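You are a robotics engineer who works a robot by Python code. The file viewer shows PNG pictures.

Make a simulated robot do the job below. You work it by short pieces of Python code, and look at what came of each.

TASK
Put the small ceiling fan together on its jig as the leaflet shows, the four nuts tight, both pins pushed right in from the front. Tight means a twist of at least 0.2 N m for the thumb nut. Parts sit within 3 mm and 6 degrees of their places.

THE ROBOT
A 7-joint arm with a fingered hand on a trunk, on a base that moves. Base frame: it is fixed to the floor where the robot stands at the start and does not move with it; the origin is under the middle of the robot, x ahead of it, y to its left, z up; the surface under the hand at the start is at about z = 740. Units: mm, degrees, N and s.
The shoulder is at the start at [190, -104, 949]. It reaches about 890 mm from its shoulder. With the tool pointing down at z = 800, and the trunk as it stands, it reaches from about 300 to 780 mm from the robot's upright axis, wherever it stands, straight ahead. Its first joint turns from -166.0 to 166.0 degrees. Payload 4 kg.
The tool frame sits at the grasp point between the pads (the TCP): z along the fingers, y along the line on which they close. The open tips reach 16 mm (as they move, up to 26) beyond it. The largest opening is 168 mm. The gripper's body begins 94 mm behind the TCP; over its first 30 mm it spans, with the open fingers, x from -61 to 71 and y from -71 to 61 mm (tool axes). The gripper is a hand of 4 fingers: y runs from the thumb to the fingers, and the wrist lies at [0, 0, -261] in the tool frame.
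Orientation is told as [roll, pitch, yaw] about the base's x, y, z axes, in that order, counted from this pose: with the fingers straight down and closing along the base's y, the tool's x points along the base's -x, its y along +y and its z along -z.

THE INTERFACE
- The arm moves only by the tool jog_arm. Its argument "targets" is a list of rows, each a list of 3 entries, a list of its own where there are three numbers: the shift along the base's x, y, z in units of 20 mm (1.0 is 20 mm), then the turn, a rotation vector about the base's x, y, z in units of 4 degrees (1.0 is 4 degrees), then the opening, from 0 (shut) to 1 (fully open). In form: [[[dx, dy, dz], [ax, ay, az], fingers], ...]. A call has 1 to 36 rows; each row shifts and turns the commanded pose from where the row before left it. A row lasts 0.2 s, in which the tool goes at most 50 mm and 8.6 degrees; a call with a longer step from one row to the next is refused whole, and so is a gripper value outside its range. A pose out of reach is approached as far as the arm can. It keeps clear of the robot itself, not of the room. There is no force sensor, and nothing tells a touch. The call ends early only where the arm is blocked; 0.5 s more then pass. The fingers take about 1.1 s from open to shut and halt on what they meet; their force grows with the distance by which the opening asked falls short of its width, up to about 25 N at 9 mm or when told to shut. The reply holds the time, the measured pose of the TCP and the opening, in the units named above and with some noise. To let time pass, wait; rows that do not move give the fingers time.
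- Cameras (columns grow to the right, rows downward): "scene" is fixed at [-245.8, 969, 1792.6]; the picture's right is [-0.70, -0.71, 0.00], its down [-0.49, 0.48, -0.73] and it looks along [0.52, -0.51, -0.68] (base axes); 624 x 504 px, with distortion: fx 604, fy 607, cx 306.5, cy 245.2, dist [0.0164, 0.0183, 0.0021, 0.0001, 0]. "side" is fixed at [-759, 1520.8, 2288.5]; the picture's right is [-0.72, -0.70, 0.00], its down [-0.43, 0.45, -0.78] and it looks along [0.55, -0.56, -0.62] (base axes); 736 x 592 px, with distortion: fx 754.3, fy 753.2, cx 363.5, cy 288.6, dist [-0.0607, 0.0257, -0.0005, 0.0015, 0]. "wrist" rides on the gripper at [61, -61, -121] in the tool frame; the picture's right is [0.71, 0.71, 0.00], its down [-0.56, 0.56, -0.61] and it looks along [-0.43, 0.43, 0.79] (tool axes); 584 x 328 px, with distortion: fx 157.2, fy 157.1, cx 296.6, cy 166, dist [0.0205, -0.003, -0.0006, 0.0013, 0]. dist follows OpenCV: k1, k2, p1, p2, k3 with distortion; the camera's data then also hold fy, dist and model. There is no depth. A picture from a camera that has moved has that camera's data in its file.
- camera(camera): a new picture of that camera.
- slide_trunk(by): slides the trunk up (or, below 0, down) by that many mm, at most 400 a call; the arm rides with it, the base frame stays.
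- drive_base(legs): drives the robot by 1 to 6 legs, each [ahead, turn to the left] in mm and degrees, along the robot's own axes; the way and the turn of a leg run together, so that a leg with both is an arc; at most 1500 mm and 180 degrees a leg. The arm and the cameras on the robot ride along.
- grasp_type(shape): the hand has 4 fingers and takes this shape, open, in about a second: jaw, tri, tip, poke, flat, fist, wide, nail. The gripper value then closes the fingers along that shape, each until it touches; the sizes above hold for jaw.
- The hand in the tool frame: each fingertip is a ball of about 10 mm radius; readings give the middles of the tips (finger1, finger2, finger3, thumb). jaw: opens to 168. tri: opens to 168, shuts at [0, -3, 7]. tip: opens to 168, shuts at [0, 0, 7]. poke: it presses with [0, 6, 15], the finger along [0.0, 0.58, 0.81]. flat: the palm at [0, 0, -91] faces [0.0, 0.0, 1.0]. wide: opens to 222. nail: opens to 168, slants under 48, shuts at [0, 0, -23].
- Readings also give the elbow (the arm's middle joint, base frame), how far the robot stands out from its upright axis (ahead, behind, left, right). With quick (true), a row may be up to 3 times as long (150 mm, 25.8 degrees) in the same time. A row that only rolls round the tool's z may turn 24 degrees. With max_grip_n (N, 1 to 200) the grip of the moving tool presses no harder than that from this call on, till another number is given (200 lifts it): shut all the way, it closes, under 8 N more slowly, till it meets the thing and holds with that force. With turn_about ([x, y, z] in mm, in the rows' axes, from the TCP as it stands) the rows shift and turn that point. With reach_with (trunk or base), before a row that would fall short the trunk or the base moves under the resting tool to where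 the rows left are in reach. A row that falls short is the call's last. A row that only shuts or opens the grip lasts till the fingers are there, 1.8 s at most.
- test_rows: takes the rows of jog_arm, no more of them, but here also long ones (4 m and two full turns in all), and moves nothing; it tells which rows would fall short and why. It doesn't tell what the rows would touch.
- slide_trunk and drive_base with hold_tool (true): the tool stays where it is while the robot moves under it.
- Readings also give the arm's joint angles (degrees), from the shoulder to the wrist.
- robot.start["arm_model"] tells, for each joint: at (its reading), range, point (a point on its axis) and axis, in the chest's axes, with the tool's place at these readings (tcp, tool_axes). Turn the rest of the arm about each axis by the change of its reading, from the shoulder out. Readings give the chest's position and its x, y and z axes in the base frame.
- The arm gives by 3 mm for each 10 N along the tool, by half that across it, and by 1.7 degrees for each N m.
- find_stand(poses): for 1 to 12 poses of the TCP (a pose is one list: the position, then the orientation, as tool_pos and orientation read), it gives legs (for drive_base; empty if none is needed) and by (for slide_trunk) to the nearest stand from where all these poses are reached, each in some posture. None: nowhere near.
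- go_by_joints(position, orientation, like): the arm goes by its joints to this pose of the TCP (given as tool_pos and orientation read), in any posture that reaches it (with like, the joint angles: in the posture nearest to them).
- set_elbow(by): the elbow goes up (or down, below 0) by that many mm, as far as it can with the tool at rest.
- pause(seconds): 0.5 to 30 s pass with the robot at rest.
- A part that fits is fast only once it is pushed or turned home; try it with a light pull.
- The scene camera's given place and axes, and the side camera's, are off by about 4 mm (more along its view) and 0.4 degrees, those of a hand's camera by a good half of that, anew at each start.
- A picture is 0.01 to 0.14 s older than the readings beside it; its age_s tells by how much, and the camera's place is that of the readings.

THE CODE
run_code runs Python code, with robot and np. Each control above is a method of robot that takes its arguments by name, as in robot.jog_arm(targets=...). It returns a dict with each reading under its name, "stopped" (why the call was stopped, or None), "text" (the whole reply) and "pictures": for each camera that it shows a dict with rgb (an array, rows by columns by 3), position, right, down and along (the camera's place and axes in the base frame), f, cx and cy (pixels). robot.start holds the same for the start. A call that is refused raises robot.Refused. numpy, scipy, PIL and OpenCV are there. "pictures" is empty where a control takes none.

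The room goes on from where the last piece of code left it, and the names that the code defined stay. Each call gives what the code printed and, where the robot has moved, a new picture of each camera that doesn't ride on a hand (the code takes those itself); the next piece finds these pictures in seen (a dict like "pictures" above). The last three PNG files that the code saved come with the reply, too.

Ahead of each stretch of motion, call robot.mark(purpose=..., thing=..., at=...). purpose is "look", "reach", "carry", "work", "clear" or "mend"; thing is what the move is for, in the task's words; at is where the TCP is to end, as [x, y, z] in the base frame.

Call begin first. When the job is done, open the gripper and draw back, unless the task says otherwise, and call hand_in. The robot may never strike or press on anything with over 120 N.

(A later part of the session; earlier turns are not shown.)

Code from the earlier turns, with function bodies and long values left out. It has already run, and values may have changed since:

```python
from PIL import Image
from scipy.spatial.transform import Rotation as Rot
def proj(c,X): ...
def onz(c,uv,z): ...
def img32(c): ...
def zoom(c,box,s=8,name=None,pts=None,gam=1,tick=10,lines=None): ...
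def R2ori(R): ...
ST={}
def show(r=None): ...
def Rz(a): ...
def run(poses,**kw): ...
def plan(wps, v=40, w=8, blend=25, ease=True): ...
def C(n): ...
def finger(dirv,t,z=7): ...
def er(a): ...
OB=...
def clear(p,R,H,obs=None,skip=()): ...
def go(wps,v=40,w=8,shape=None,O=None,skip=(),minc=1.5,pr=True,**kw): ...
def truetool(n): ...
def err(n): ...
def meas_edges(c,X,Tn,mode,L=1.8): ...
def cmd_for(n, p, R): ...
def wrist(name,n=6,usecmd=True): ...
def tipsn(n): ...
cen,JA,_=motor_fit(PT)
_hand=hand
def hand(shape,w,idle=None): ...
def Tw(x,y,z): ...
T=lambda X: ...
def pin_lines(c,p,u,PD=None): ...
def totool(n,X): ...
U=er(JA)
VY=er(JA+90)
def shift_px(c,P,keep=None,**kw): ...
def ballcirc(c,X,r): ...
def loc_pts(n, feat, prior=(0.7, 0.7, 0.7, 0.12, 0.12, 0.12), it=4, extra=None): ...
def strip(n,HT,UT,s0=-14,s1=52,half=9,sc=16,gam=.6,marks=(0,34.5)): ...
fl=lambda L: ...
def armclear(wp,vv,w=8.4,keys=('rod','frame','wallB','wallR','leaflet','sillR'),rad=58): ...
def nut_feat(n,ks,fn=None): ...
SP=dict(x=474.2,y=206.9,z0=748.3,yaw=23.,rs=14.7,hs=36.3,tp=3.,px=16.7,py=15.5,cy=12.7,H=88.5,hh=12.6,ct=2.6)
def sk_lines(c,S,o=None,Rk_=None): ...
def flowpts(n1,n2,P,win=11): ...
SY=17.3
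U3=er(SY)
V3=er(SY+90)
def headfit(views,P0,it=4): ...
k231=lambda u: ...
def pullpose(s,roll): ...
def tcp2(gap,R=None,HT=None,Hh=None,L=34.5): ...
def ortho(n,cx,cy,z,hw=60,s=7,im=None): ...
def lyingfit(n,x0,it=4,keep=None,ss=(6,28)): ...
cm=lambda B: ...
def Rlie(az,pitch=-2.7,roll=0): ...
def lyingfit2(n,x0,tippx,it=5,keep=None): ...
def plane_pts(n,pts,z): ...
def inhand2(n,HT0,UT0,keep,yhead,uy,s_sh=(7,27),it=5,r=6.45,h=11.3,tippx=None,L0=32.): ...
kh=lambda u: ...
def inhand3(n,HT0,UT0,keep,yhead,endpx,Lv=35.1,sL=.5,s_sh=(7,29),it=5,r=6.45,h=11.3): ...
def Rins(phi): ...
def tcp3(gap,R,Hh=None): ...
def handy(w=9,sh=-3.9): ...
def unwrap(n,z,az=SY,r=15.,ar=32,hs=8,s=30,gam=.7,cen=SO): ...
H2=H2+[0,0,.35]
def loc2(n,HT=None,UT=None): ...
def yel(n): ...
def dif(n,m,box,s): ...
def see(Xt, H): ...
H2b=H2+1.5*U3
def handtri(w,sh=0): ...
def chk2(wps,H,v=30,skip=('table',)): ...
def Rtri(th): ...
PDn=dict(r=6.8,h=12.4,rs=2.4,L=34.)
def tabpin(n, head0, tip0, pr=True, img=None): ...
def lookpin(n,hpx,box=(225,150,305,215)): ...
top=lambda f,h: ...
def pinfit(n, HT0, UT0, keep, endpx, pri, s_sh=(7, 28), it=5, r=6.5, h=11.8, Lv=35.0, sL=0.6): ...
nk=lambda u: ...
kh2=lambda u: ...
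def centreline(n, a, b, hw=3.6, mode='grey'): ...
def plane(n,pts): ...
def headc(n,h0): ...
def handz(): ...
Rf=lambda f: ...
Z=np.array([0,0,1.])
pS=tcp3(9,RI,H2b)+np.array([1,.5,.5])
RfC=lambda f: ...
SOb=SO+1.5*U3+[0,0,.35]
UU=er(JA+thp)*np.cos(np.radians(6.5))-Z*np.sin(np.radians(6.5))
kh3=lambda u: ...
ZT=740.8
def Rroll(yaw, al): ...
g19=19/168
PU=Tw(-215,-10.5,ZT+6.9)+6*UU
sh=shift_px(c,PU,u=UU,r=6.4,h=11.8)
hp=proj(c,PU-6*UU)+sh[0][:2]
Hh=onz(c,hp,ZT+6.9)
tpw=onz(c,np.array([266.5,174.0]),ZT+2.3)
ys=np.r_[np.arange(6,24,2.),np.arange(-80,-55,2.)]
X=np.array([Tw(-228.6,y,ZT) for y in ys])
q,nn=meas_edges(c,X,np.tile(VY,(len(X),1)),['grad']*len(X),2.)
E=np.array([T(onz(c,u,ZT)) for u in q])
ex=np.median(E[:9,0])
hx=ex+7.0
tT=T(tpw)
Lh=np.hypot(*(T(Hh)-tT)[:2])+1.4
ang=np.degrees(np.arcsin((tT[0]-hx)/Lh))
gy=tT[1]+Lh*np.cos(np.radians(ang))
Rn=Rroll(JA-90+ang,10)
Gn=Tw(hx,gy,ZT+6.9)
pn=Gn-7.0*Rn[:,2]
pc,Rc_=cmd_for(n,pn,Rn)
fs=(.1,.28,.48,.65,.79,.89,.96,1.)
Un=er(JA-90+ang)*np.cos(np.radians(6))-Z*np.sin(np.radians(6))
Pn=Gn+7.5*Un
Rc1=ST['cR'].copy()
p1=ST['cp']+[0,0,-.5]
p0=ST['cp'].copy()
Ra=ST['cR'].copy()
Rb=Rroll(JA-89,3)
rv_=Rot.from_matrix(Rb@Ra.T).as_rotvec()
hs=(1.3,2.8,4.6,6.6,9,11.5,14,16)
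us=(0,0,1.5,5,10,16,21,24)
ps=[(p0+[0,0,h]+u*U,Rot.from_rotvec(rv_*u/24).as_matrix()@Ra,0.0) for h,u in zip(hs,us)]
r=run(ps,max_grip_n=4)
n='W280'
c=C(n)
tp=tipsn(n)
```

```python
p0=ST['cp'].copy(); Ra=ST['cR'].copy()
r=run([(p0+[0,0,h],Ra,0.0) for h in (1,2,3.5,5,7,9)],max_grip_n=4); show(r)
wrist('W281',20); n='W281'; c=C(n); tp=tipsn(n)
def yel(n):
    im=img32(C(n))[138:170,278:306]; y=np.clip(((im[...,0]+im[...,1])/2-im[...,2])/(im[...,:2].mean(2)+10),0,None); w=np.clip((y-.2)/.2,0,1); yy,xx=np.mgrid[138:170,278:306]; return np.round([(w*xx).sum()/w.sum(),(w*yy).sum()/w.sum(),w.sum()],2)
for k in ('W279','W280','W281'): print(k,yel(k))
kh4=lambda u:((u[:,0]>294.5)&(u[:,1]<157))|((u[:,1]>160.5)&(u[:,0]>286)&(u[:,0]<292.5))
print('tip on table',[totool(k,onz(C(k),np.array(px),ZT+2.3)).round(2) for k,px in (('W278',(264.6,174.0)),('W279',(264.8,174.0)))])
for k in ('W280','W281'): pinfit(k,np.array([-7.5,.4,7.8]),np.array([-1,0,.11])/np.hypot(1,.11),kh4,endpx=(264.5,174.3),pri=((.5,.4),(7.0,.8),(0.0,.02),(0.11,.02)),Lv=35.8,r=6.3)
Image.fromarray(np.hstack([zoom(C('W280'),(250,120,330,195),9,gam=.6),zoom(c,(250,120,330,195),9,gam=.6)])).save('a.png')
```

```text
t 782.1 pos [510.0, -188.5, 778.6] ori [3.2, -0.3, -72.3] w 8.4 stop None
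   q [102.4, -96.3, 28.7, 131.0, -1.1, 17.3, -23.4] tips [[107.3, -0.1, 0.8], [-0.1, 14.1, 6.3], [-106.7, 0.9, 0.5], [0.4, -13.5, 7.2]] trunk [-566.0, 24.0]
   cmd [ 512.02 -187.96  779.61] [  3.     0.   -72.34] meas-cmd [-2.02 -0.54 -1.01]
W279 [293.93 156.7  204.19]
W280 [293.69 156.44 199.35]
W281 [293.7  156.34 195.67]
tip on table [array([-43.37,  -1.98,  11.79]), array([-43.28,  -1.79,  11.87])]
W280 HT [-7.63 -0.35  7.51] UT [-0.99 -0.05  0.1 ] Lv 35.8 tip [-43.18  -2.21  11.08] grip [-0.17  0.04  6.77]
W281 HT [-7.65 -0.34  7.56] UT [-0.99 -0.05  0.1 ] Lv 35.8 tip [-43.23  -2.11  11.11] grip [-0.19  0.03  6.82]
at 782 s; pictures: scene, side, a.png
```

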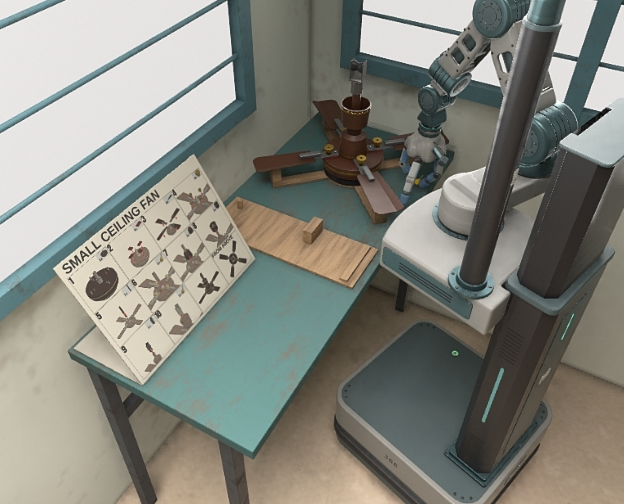

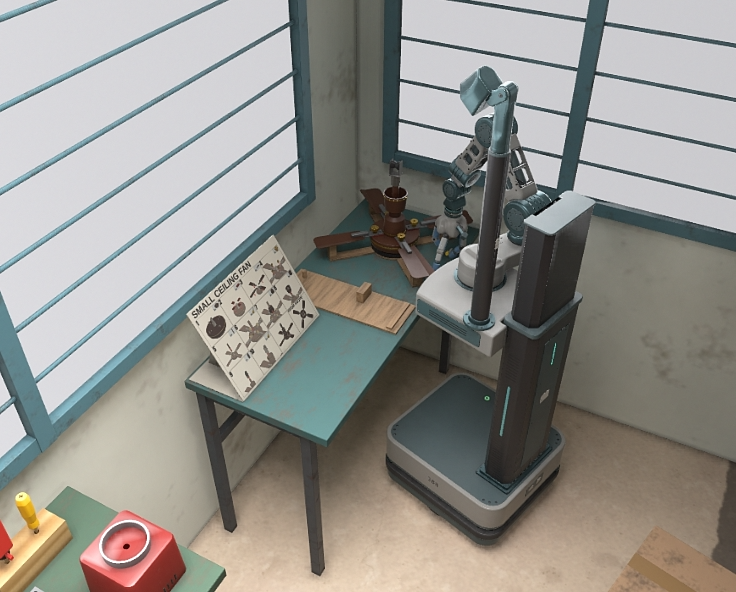

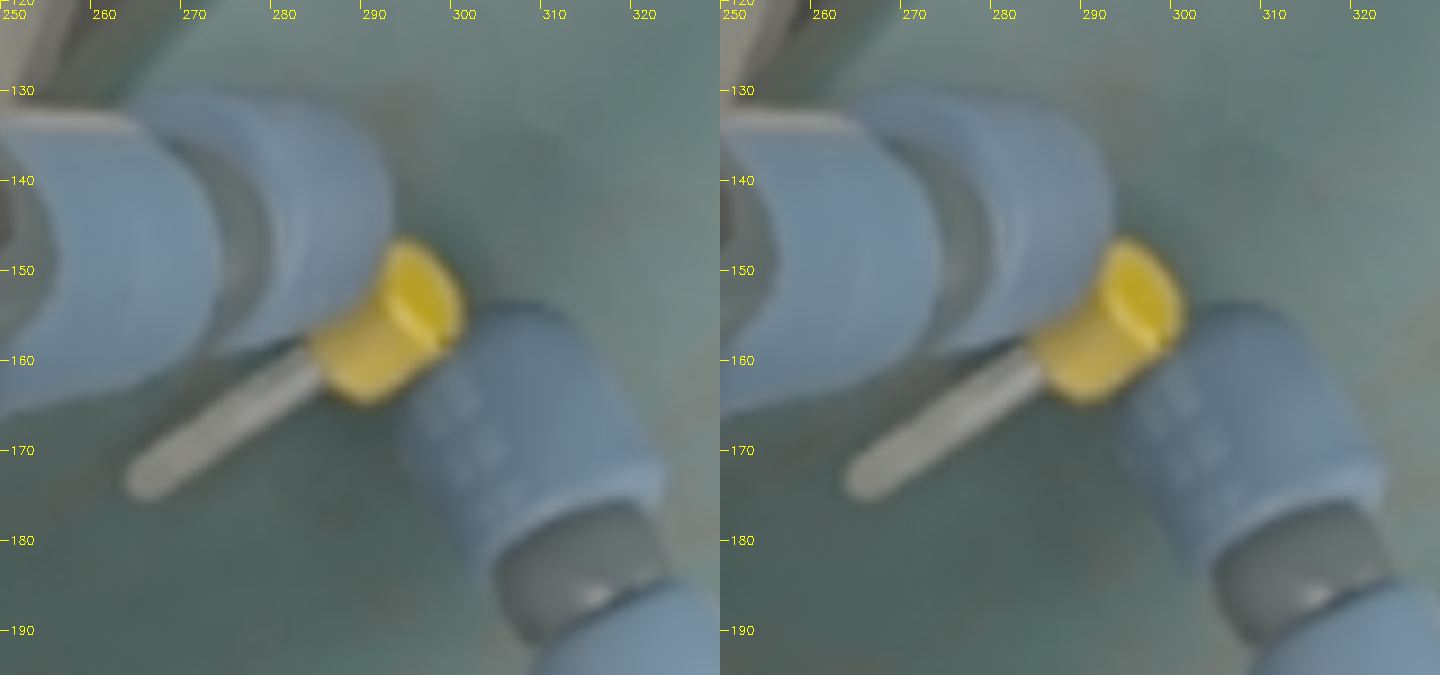

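```python
OB.pop('pin2',None)
HT3=np.array([-7.65,-.25,7.75]); TP3=np.array([-43.25,-1.95,11.5]); L3=np.linalg.norm(TP3-HT3); UT3=(TP3-HT3)/L3; th3=np.degrees(np.arcsin(UT3[2])); print(UT3,L3,th3)
def handz():
    o=finger((0,1),14.5,6.5)+finger((0,-1),14.5,6.5)+finger((1,0),107,.6)+finger((-1,0),107,.6)+finger((-1,0),100,4)
    return np.vstack([np.array(o),_hand('tipc',9)[76:]])
Hy=handz(); pinS=np.array([np.r_[HT3+s*UT3,2.5] for s in np.arange(0,35,4)]+[np.r_[HT3-6*UT3,8]]); HyP=np.vstack([Hy,pinS])
RI=Rins(-63); print(R2ori(RI))
B3=np.c_[U3,V3,Z]
def tcp_tip(d,R=None): R=RI if R is None else R; return H2b+B3@np.array(d,float)-R@TP3
pA,RA=cmd_for('W273',tcp_tip((-14,13,-6)),RI); print(pA,R2ori(RA))
for d in ((-14,13,-6),(-9,6,0),(-4.2,2.6,3.4),(0,0,0),(15,0,0),(26,0,0),(30,0,0)): print(d,fl(clear(tcp_tip(d),RI,Hy,skip=('table',))[:3]))
Rs_=ST['cR'].copy(); p0=ST['cp'].copy(); rvC=Rot.from_matrix(RA@Rs_.T).as_rotvec(); RfC=lambda f:Rot.from_rotvec(rvC*f).as_matrix()@Rs_
wp=[(p0+[0,0,14]-2*U,None,None),(p0+[0,0,75]-3*U,None,None),(np.array([520,-138,928.]),RfC(.33),None),(np.array([562,-90,992.]),RfC(.78),None),(pA+20*V3-12*U3+1*Z,RA,None),(pA,None,None)]
vv=[10,24,26,26,24,14]
print(chk2(wp,HyP,v=vv)); print(armclear(wp,np.array(vv),w=6.5)); ps=plan(wp,vv,6.5); print(len(ps))
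```

```text
[-0.99 -0.05  0.1 ] 35.83730598133739 6.006400587107704
[-62.88  -0.32  23.89]
[ 624.35 -125.22 1008.99] [-62.83  -0.22  23.89]
(-14, 13, -6) [(14.6, 'shackle'), (18.1, 'rod'), (33.1, 'cupU')]
(-9, 6, 0) [(11.6, 'shackle'), (16.8, 'rod'), (33.8, 'cupU')]
(-4.2, 2.6, 3.4) [(10.0, 'shackle'), (18.7, 'rod'), (33.1, 'cupU')]
(0, 0, 0) [(12.3, 'shackle'), (20.8, 'rod'), (27.8, 'cupU')]
(15, 0, 0) [(14.0, 'shackle'), (20.5, 'rod'), (22.6, 'cupU')]
(26, 0, 0) [(3.1, 'shackle'), (9.5, 'rod'), (20.8, 'cupU')]
(30, 0, 0) [(-0.8, 'shackle'), (5.5, 'rod'), (20.3, 'cupU')]
[('bladeFR', 12.0), ('shackle', 16.3), ('rod', 19.7), ('cupU', 21.2), ('post2', 29.0), ('bladeFL', 29.4)]
({'rod': 116.1, 'frame': 295.4, 'wallB': 320.4, 'wallR': 178.9, 'leaflet': 314.0, 'sillR': 163.9}, array([  41., -108.,   18.,  138.,   76.,   48.,  -97.]))
24
at 782 s; pictures: none, as the robot has not moved
```

```python
robot.mark(purpose='carry',thing='second pin',at=[float(x) for x in tcp_tip((0,0,0)).round(1)])
r=go(wp,v=vv,w=6.5,max_grip_n=4)
wrist('W282',30); n='W282'
loc_pts(n,nut_feat(n,['FR'])); c=C(n); p,R=truetool(n)
print(yel(n),yel('W281')); PD3=dict(r=6.3,h=11.8,rs=2.4,L=L3)
print('tip-hole',((p+R@TP3-H2b)@B3).round(2))
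Image.fromarray(np.hstack([zoom(c,(240,140,310,200),12,gam=.6),zoom(c,(240,140,310,200),12,gam=.6,lines=pin_lines(c,p+R@HT3,R@UT3,PD3)+sk_lines(c,SP,SOb,Rz(SY)))])).save('a.png')
```

```text
t 787.3 pos [623.0, -125.1, 1007.7] ori [-62.8, -0.6, 24.0] w 8.4 stop None
   q [39.2, -106.8, 16.4, 139.4, 75.4, 48.1, -96.0] tips [[107.3, -0.1, 0.8], [-0.1, 14.1, 6.3], [-106.7, 0.9, 0.5], [0.4, -12.3, 6.5]] trunk [-566.0, 24.0]
   cmd [ 624.35 -125.22 1008.99] [-62.83  -0.22  23.89] meas-cmd [-1.35  0.12 -1.29]
W282 dp [-0.05 -1.48  0.09  0.13 -0.    0.05] res [(-0.17, 0.13)] err [-0.19 -1.48 -0.62]
[291.58 158.85 231.52] [293.7  156.34 195.67]
tip-hole [-13.78  13.19  -5.73]
at 787 s; pictures: scene, side, a.png
```

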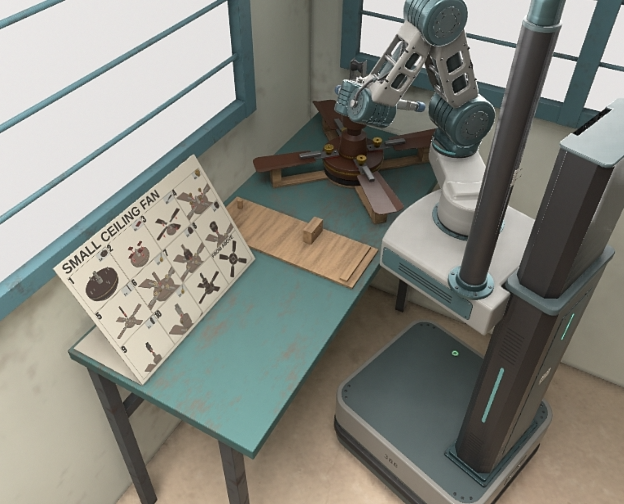

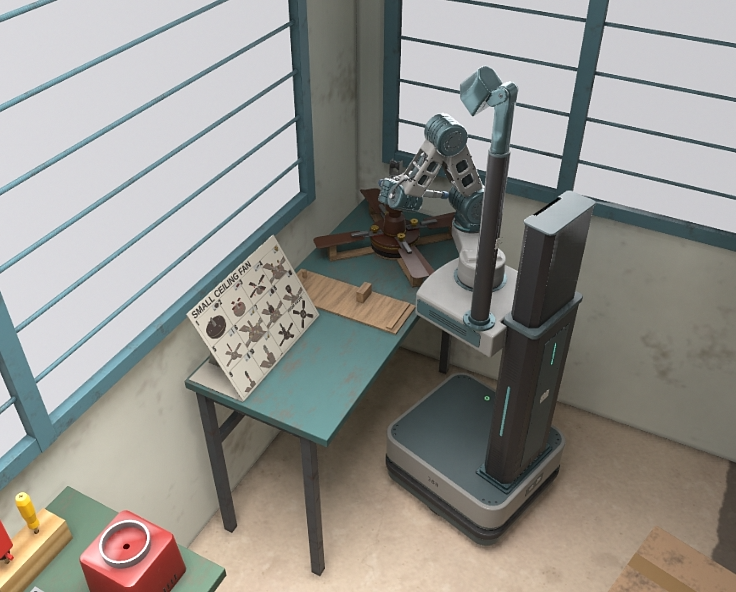

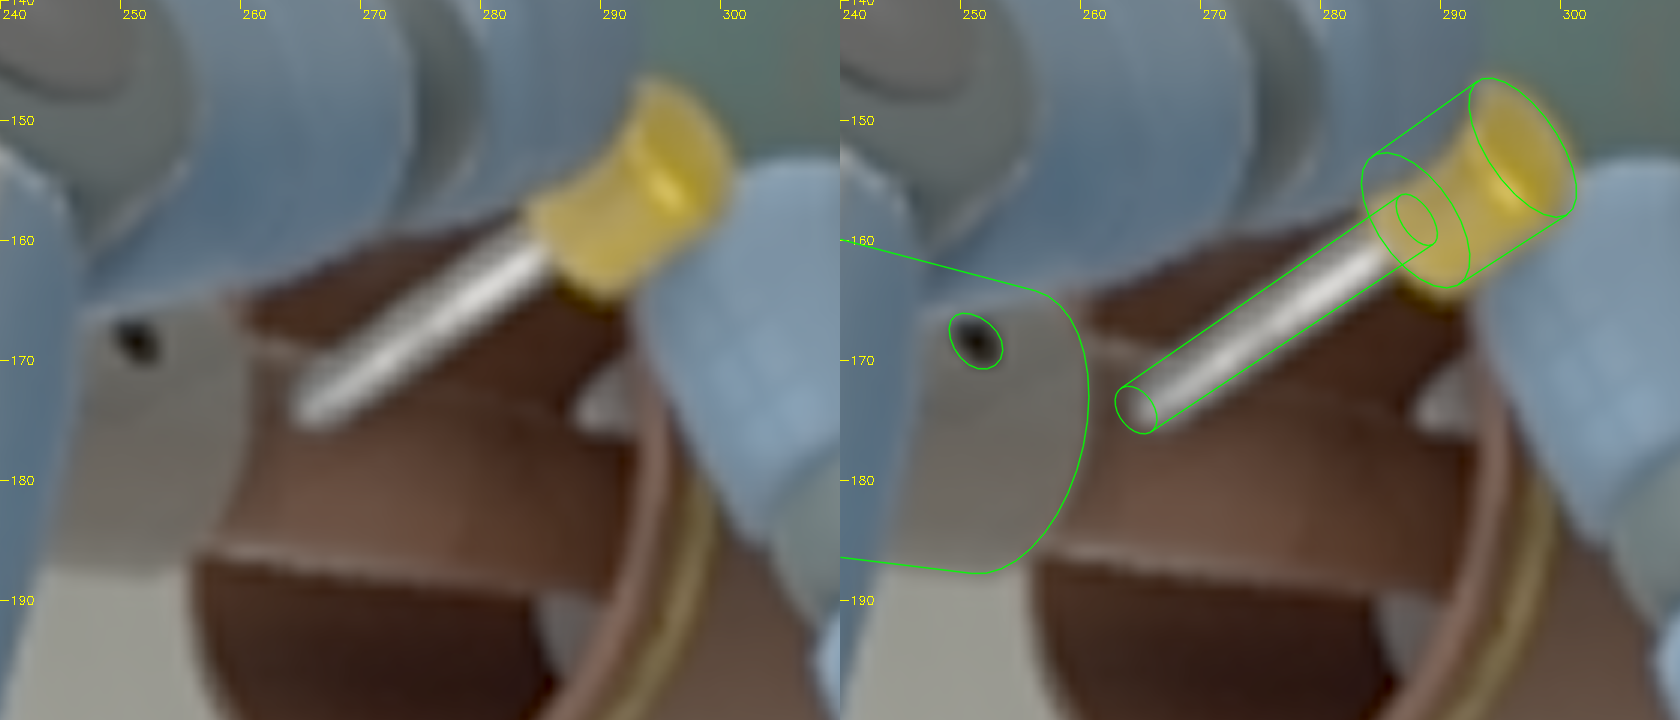

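```python
def ball_px(n):
    p,R=truetool(n); return proj(C(n),p+R@(TP3-2.4*UT3))
def look(n,k=24,ref=None,box=(245,145,305,200)):
    wrist(n,k); loc_pts(n,nut_feat(n,['FR'])); c=C(n); p,R=truetool(n)
    d=(p+R@TP3-H2b)@B3; print('tip-hole',d.round(2),'dir',((R@UT3)@B3).round(3),'ball px',ball_px(n).round(2),'aim px',proj(c,H2b-1.2*U3).round(2))
    if ref: print('flow',flowpts(ref,n,[[299,149],[290,164],[285,159],[300,165],[277,150]],win=7).round(2).tolist())
    Image.fromarray(np.hstack([zoom(c,box,14,gam=.6),zoom(c,box,14,gam=.6,lines=pin_lines(c,p+R@HT3,R@UT3,PD3)+sk_lines(c,SP,SOb,Rz(SY)))])).save('a.png'); return d
n='W282'; p,R=truetool(n); rayb=(C(n)['position']-(p+R@TP3)); rayb=(rayb/np.linalg.norm(rayb))@B3; print(rayb)
d0=(p+R@TP3-H2b)@B3; dt=np.array([1.2,0,0])+6.5*rayb; p0=ST['cp'].copy(); RA=ST['cR'].copy(); D=B3@(dt-d0); print(dt,D)
mid=lambda f:p0+D*f-U3*2.0*np.sin(np.pi*f)
r=run([(mid(f),RA,0.0) for f in (.2,.5,.77,.93,1.)],max_grip_n=4); show(r)
look('W283',ref='W282');
```

```text
[-0.65  0.44  0.62]
[-3.05  2.85  4.01] [13.32 -6.69  9.74]
t 788.7 pos [636.4, -132.0, 1017.2] ori [-62.8, -0.7, 24.0] w 8.4 stop None
   q [38.6, -103.1, 15.3, 138.2, 77.3, 45.9, -100.3] tips [[107.3, -0.1, 0.8], [-0.1, 14.1, 6.3], [-106.7, 0.9, 0.5], [0.4, -12.3, 6.5]] trunk [-566.0, 24.0]
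   cmd [ 637.67 -131.91 1018.73] [-62.83  -0.22  23.89] meas-cmd [-1.27 -0.09 -1.53]
W283 dp [-0.06 -1.22  0.07  0.13 -0.01  0.04] res [(-0.15, 0.13)] err [-0.87 -1.02 -0.55]
tip-hole [-3.56  3.5   4.15] dir [1. 0. 0.] ball px [266.06 173.16] aim px [265.73 172.9 ]
flow [[-0.05000000074505806, -0.5199999809265137], [0.27000001072883606, -0.1599999964237213], [0.03999999910593033, 0.12999999523162842], [-0.15000000596046448, -0.14000000059604645], [0.38999998569488525, -0.7799999713897705]]
at 789 s; pictures: scene, side, a.png
```

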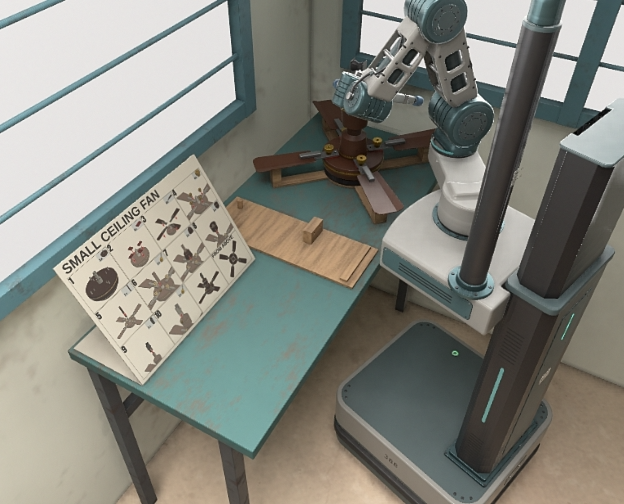

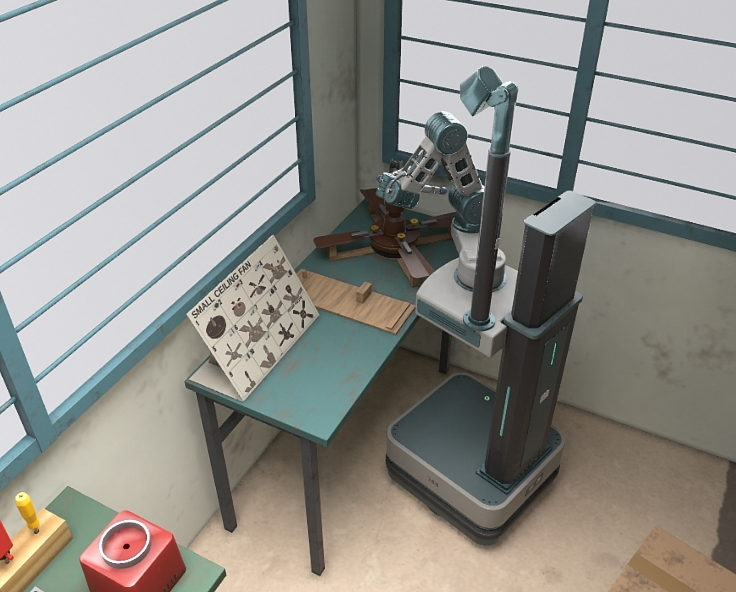

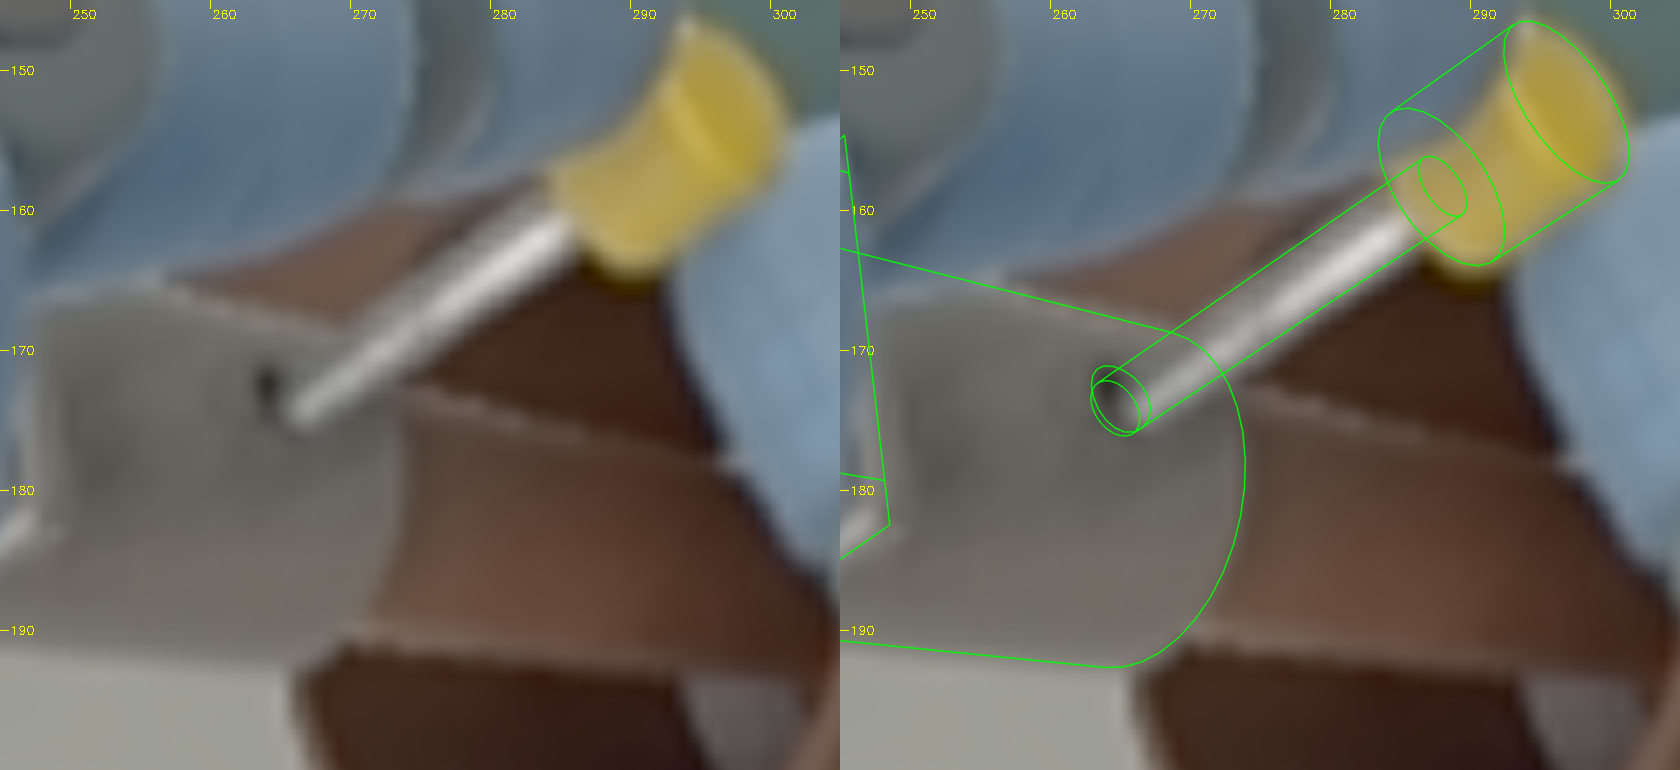

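```python
Image.fromarray(np.vstack([strip(k,HT3,UT3,s0=-2,s1=46,half=6,sc=28) for k in ('W281','W282','W283')])).save('a.png')
Image.fromarray(np.hstack([unwrap(k,H2[2],cen=SOb) for k in ('W273','W282','W283')])).save('b.png')
p,R=truetool('W283'); c=C('W283'); P_=p+R@TP3
for nm,v in (('U',U3),('V',V3),('Z',Z)): print(nm,(proj(c,P_+v)-proj(c,P_)).round(2))
```

```text
U [-0.58  0.4 ]
V [0.14 0.81]
Z [-0.72 -0.15]
at 789 s; pictures: a.png, b.png
```

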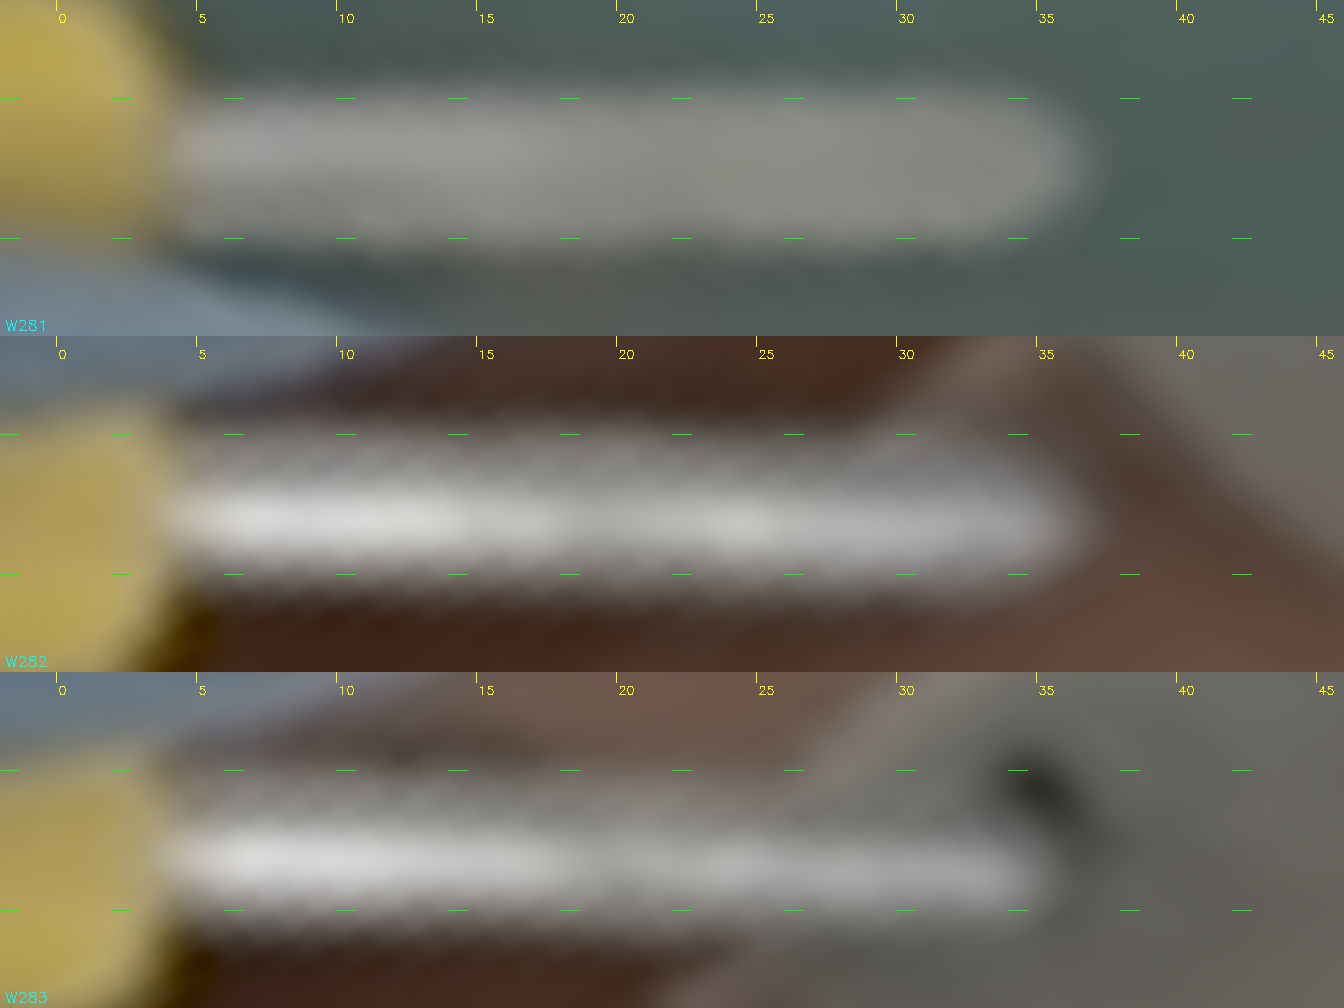

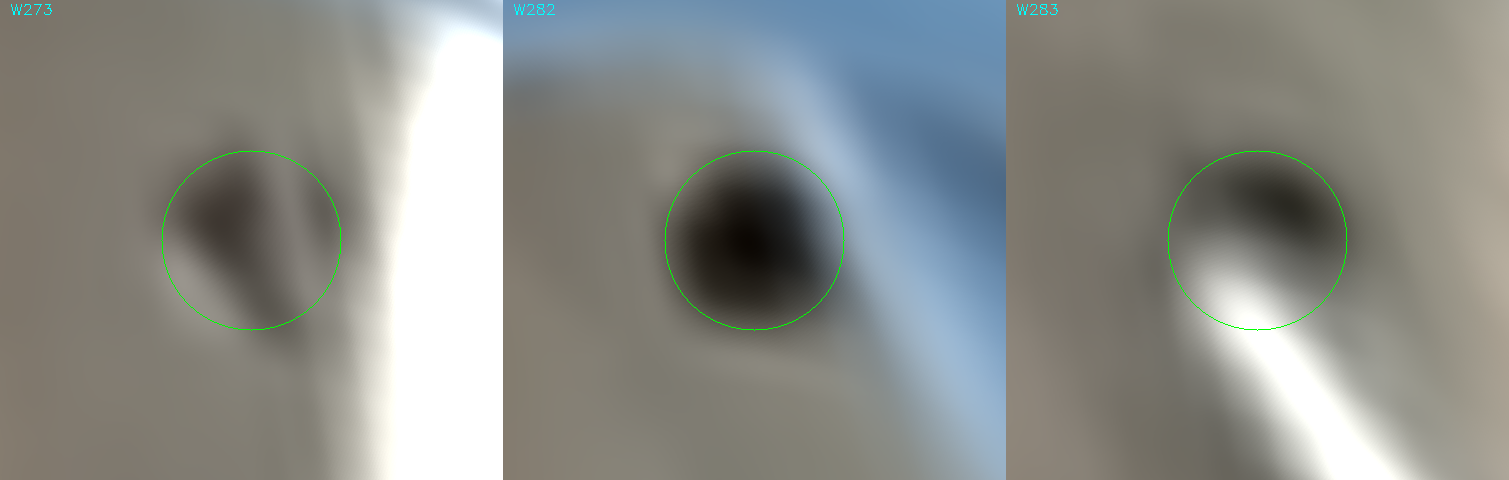

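```python
p,R=truetool('W283'); TP3=TP3+R.T@(B3@np.array([0,.25,-.17])); L3=np.linalg.norm(TP3-HT3); UT3=(TP3-HT3)/L3
d0=(p+R@TP3-H2b)@B3; dt=np.array([1.2,0,0])+2.6*rayb; D=B3@(dt-d0); print(d0,dt,dt-d0); p0=ST['cp'].copy()
robot.mark(purpose='work',thing='second pin',at=[float(x) for x in tcp_tip((27,0,0)).round(1)])
r=run([(p0+D*f,RA,0.0) for f in (.45,.85,1.)],max_grip_n=4); show(r)
look('W284',ref='W283');
Image.fromarray(np.vstack([strip(k,HT3,UT3,s0=-14,s1=46,half=8,sc=22) for k in ('W283','W284')])).save('b.png')
```

```text
[-3.56  3.75  3.98] [-0.5   1.14  1.6 ] [ 3.06 -2.61 -2.38]
t 789.7 pos [641.0, -133.3, 1015.3] ori [-62.8, -0.7, 24.0] w 8.4 stop None
   q [38.7, -102.1, 15.9, 137.8, 76.8, 44.9, -100.3] tips [[107.3, -0.1, 0.8], [-0.1, 14.1, 6.3], [-106.7, 0.9, 0.5], [0.4, -12.3, 6.5]] trunk [-566.0, 24.0]
   cmd [ 641.37 -133.5  1016.36] [-62.83  -0.22  23.89] meas-cmd [-0.37  0.2  -1.06]
W284 dp [ 0.23 -1.08  0.13  0.13  0.04  0.02] res [(-0.19, 0.1)] err [-0.13 -0.87 -0.1 ]
tip-hole [0.26 1.09 2.07] dir [ 1.    0.01 -0.  ] ball px [266.21 173.38] aim px [266.97 173.22]
flow [[-0.019999999552965164, 0.09000000357627869], [0.029999999329447746, -0.019999999552965164], [-0.4099999964237213, 0.20000000298023224], [0.7099999785423279, 0.5199999809265137], [-0.029999999329447746, 0.1599999964237213]]
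at 790 s; pictures: scene, side, a.png, b.png
```

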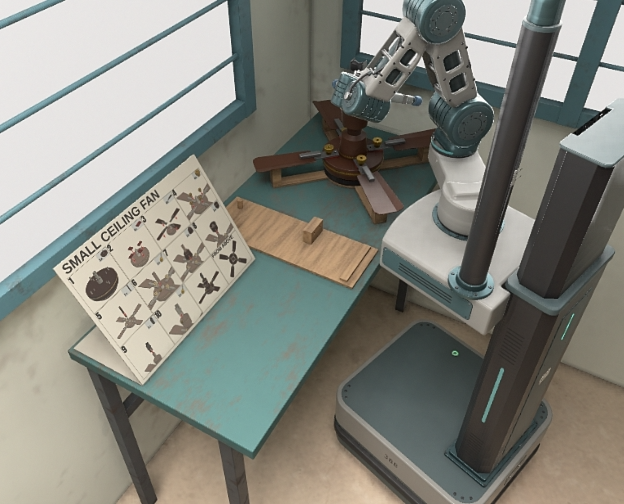

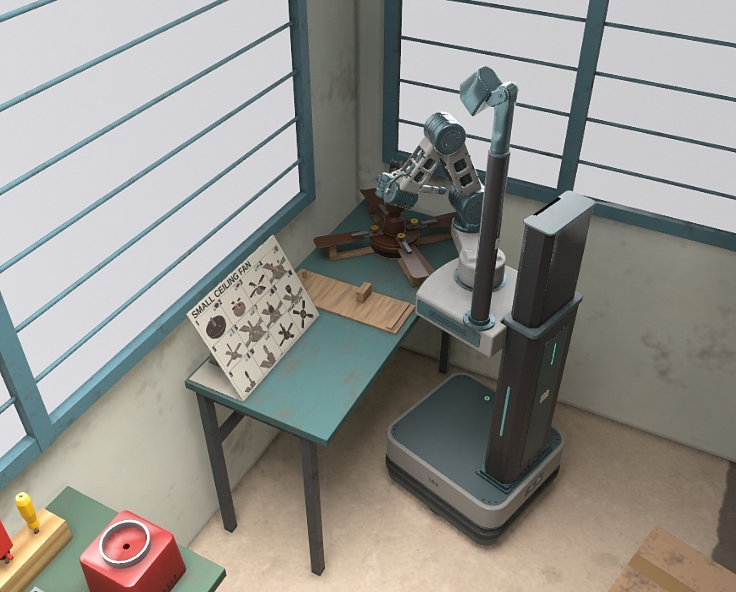

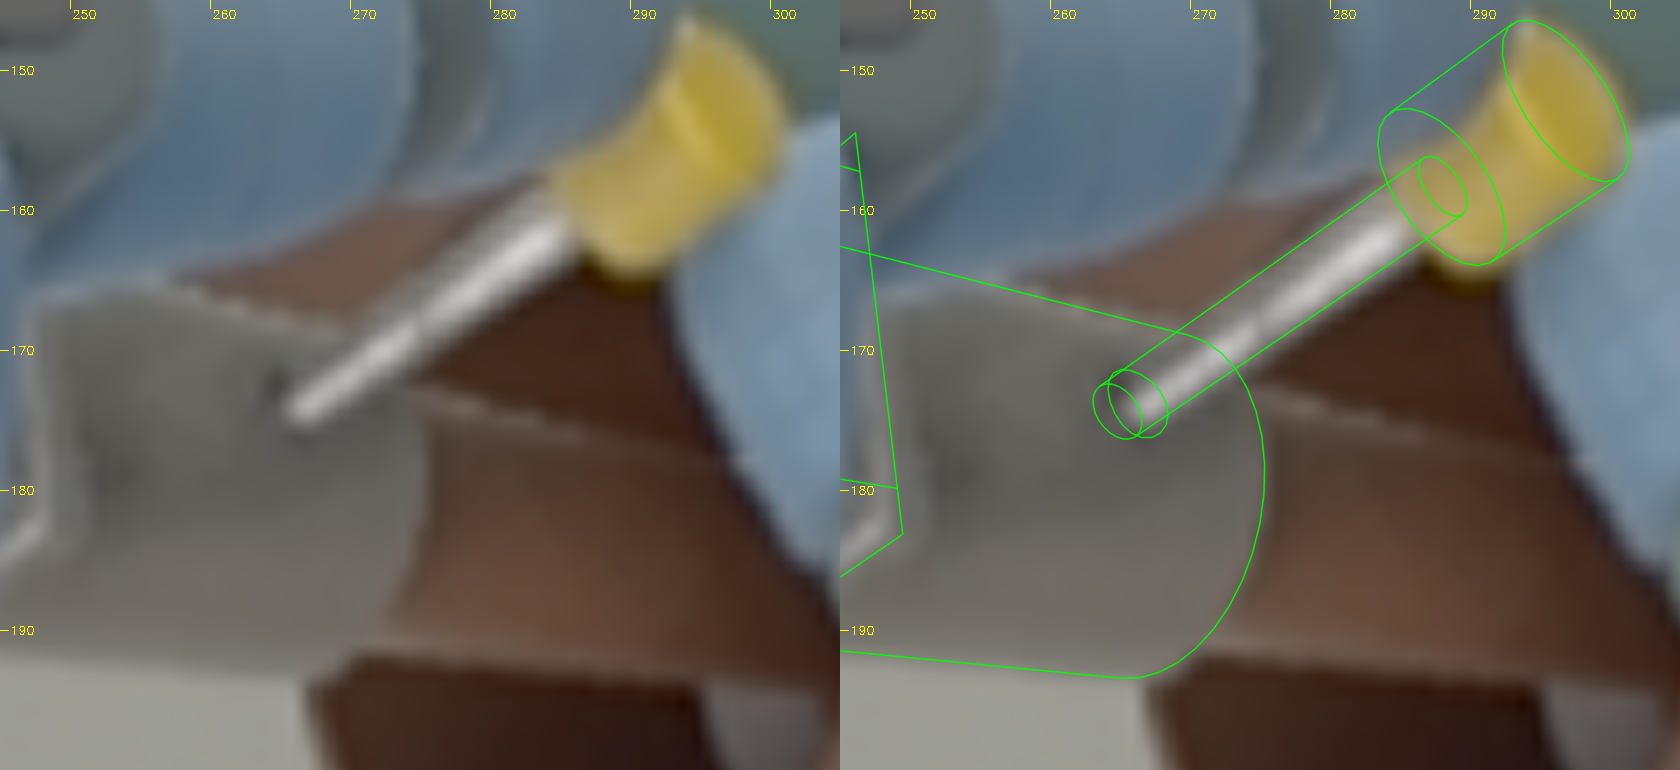

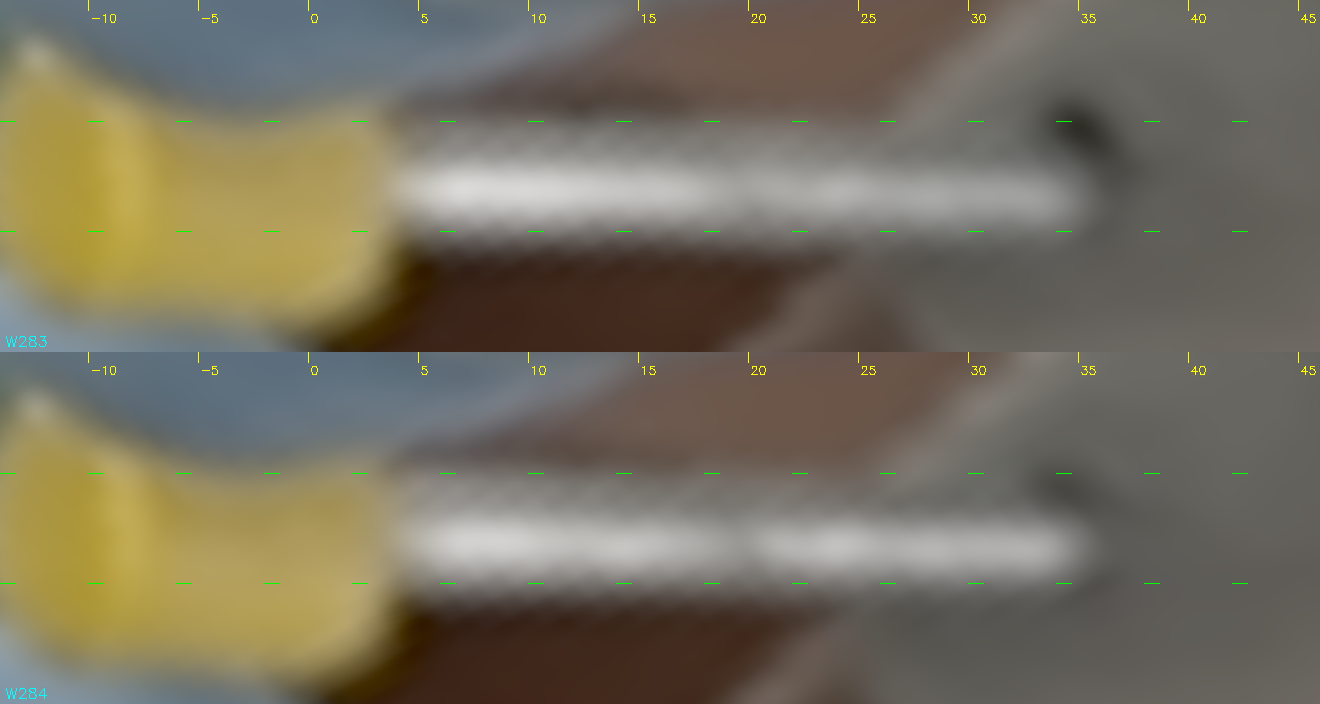

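```python
p0=ST['cp'].copy(); D=B3@np.array([.8,-1.1,-2.0])
r=run([(p0+B3@np.array([.2,-.6,-1.3]),RA,0.0),(p0+D,RA,0.0)],max_grip_n=4); show(r)
look('W285',ref='W284');
Image.fromarray(np.vstack([strip(k,HT3,UT3,s0=-14,s1=46,half=8,sc=22) for k in ('W284','W285')])).save('b.png')
```

```text
t 790.6 pos [641.4, -134.1, 1013.8] ori [-62.8, -0.6, 24.0] w 8.4 stop None
   q [38.9, -101.9, 16.4, 137.8, 76.3, 44.4, -99.8] tips [[107.3, -0.1, 0.8], [-0.1, 14.1, 6.3], [-106.7, 0.9, 0.5], [0.4, -12.3, 6.5]] trunk [-566.0, 24.0]
   cmd [ 642.46 -134.31 1014.36] [-62.83  -0.22  23.89] meas-cmd [-1.06  0.21 -0.56]
W285 dp [ 0.09 -0.88  0.05  0.1   0.01  0.03] res [(-0.22, 0.12)] err [ 0.04 -0.9  -0.48]
tip-hole [ 1.2  -0.12 -0.36] dir [ 1.    0.01 -0.  ] ball px [266.21 173.38] aim px [265.97 173.44]
flow [[0.7300000190734863, 0.09000000357627869], [-0.28999999165534973, -0.17000000178813934], [-0.75, -1.2100000381469727], [0.6100000143051147, -0.7599999904632568], [0.20999999344348907, 0.9200000166893005]]
at 791 s; pictures: scene, side, a.png, b.png
```

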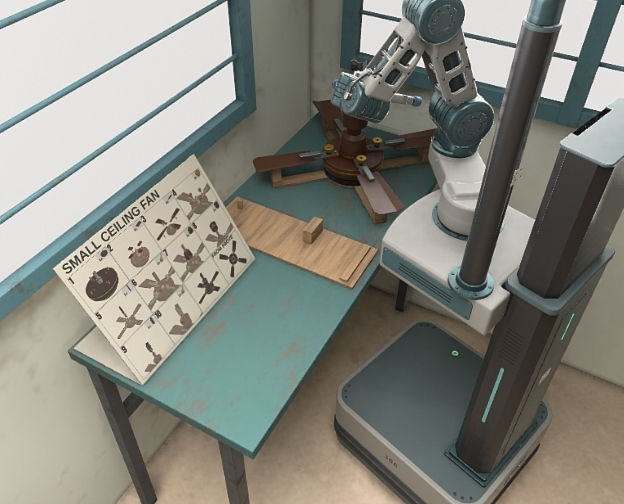

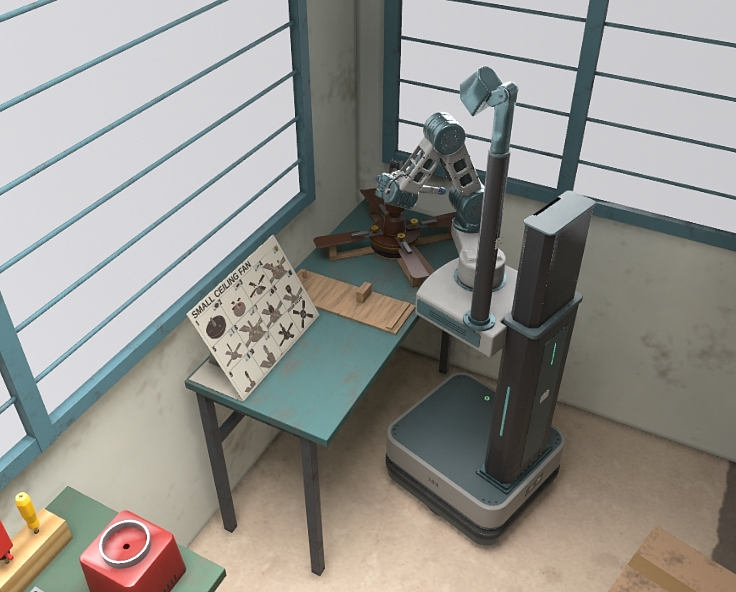

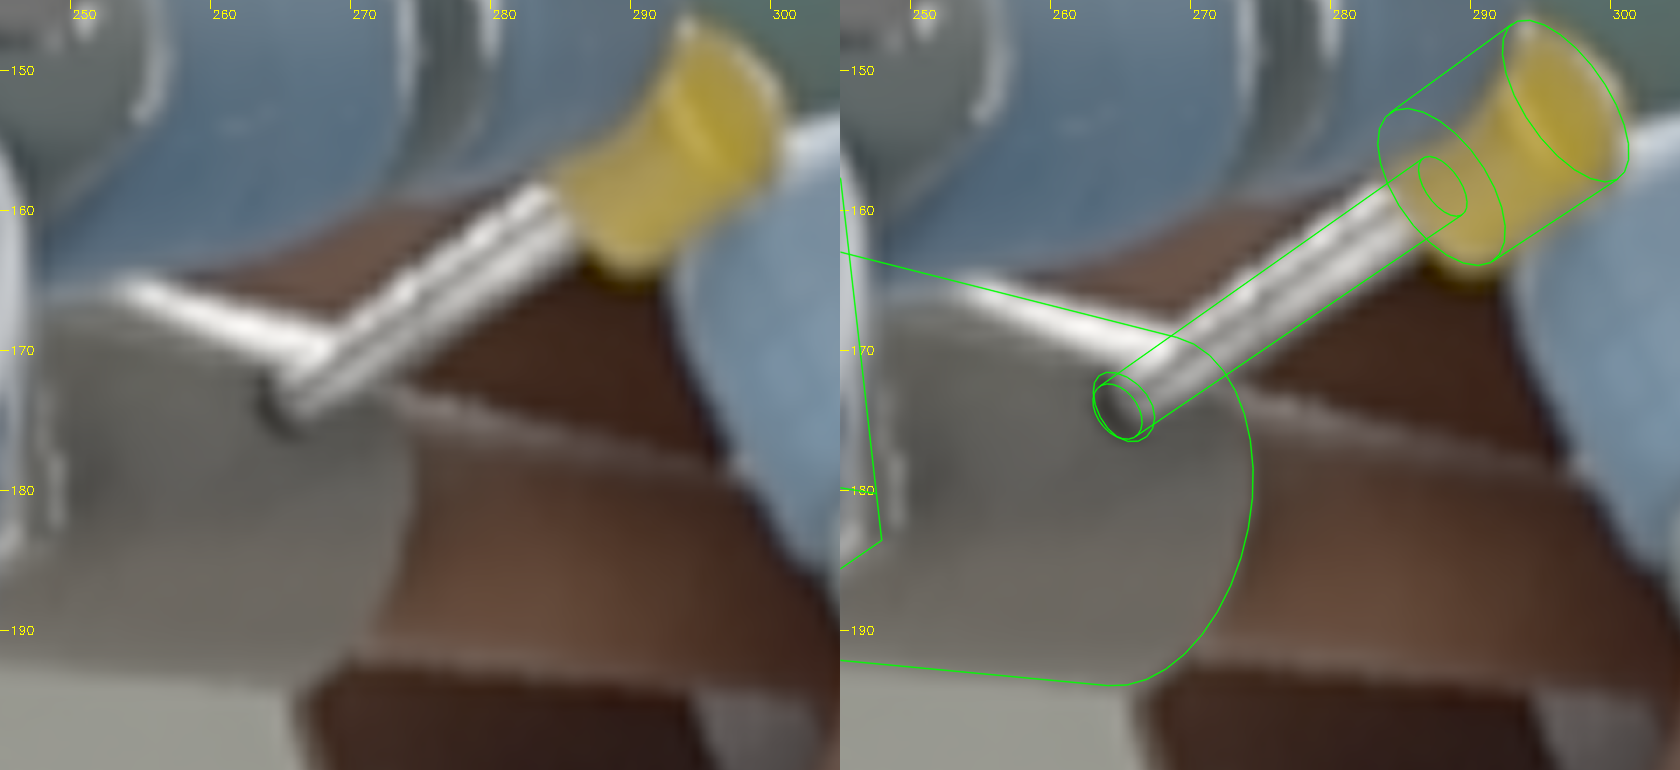

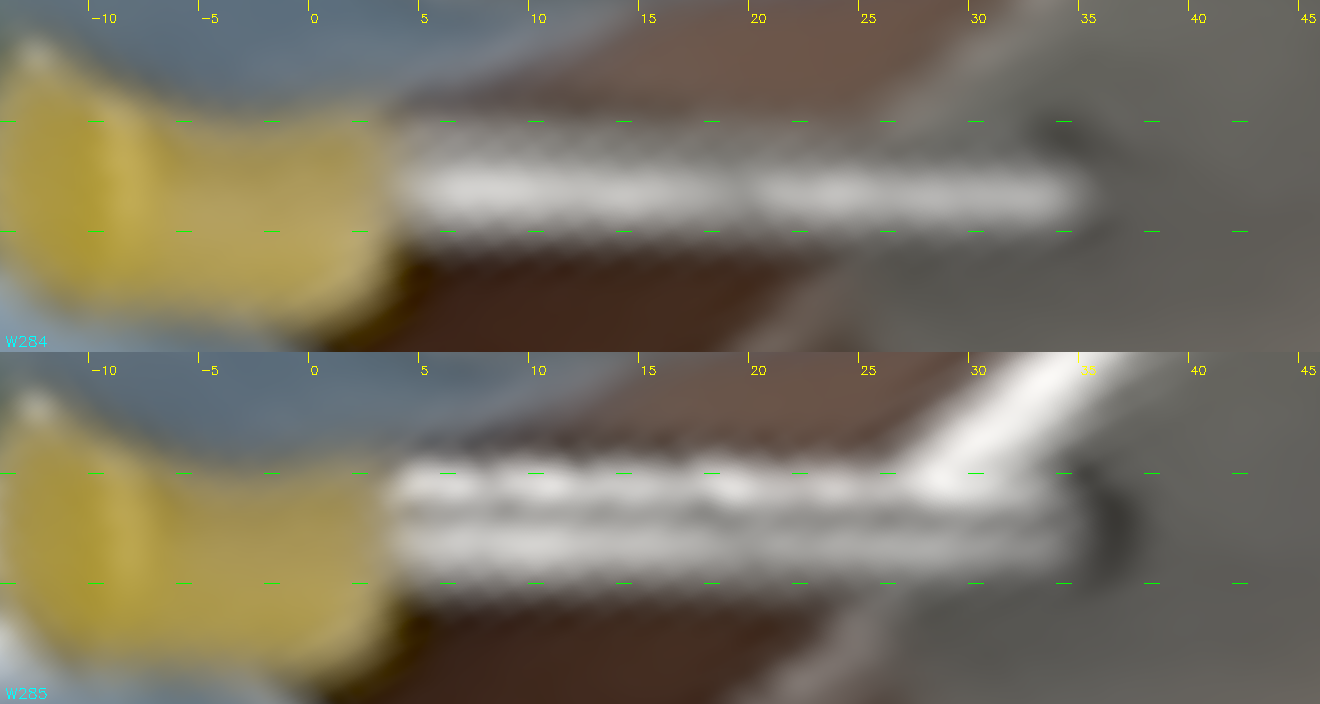

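```python
p0=ST['cp'].copy(); D=B3@np.array([3.0,.1,.25])
r=run([(p0+D*f,RA,0.0) for f in (.4,.8,1.)],max_grip_n=4); show(r)
look('W286',ref='W285');
Image.fromarray(np.vstack([strip(k,HT3,UT3,s0=-18,s1=44,half=8,sc=22) for k in ('W285','W286')])).save('b.png')
def headpos(n):
    return shift_px(C(n),(lambda p,R:p+R@HT3)(*truetool(n)),u=truetool(n)[1]@UT3,r=6.3,h=11.8,keep=kh4)
for k in ('W282','W283','W284','W285','W286'): print(k,headpos(k))
```

```text
t 791.4 pos [645.3, -134.4, 1013.4] ori [-62.8, -0.7, 24.0] w 8.4 stop None
   q [38.7, -101.1, 16.6, 137.3, 76.4, 44.1, -100.3] tips [[107.3, -0.1, 0.8], [-0.1, 14.1, 6.3], [-106.7, 0.9, 0.5], [0.4, -12.3, 6.5]] trunk [-566.0, 24.0]
   cmd [ 645.29 -133.32 1014.61] [-62.83  -0.22  23.89] meas-cmd [ 0.01 -1.08 -1.21]
W286 dp [ 0.04 -1.32  0.04  0.12  0.    0.03] res [(-0.22, 0.1)] err [-0.21 -1.23 -0.35]
tip-hole [ 3.87 -0.27  0.07] dir [ 1.    0.01 -0.  ] ball px [266.21 173.38] aim px [267.89 172.54]
flow [[-0.18000000715255737, -0.05000000074505806], [0.1599999964237213, 0.18000000715255737], [-0.25999999046325684, 0.12999999523162842], [0.6100000143051147, -0.27000001072883606], [-0.019999999552965164, -0.019999999552965164]]
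W282 (array([-0.11,  0.15,  0.22]), 16, np.float64(0.16))
W283 (array([-0.08, -0.01,  0.2 ]), 16, np.float64(0.19))
W284 (array([-0.02,  0.02,  0.17]), 16, np.float64(0.19))
W285 (array([-0.08, -0.1 ,  0.24]), 16, np.float64(0.29))
W286 (array([0.08, 0.06, 0.22]), 16, np.float64(0.26))
at 791 s; pictures: scene, side, a.png, b.png
```

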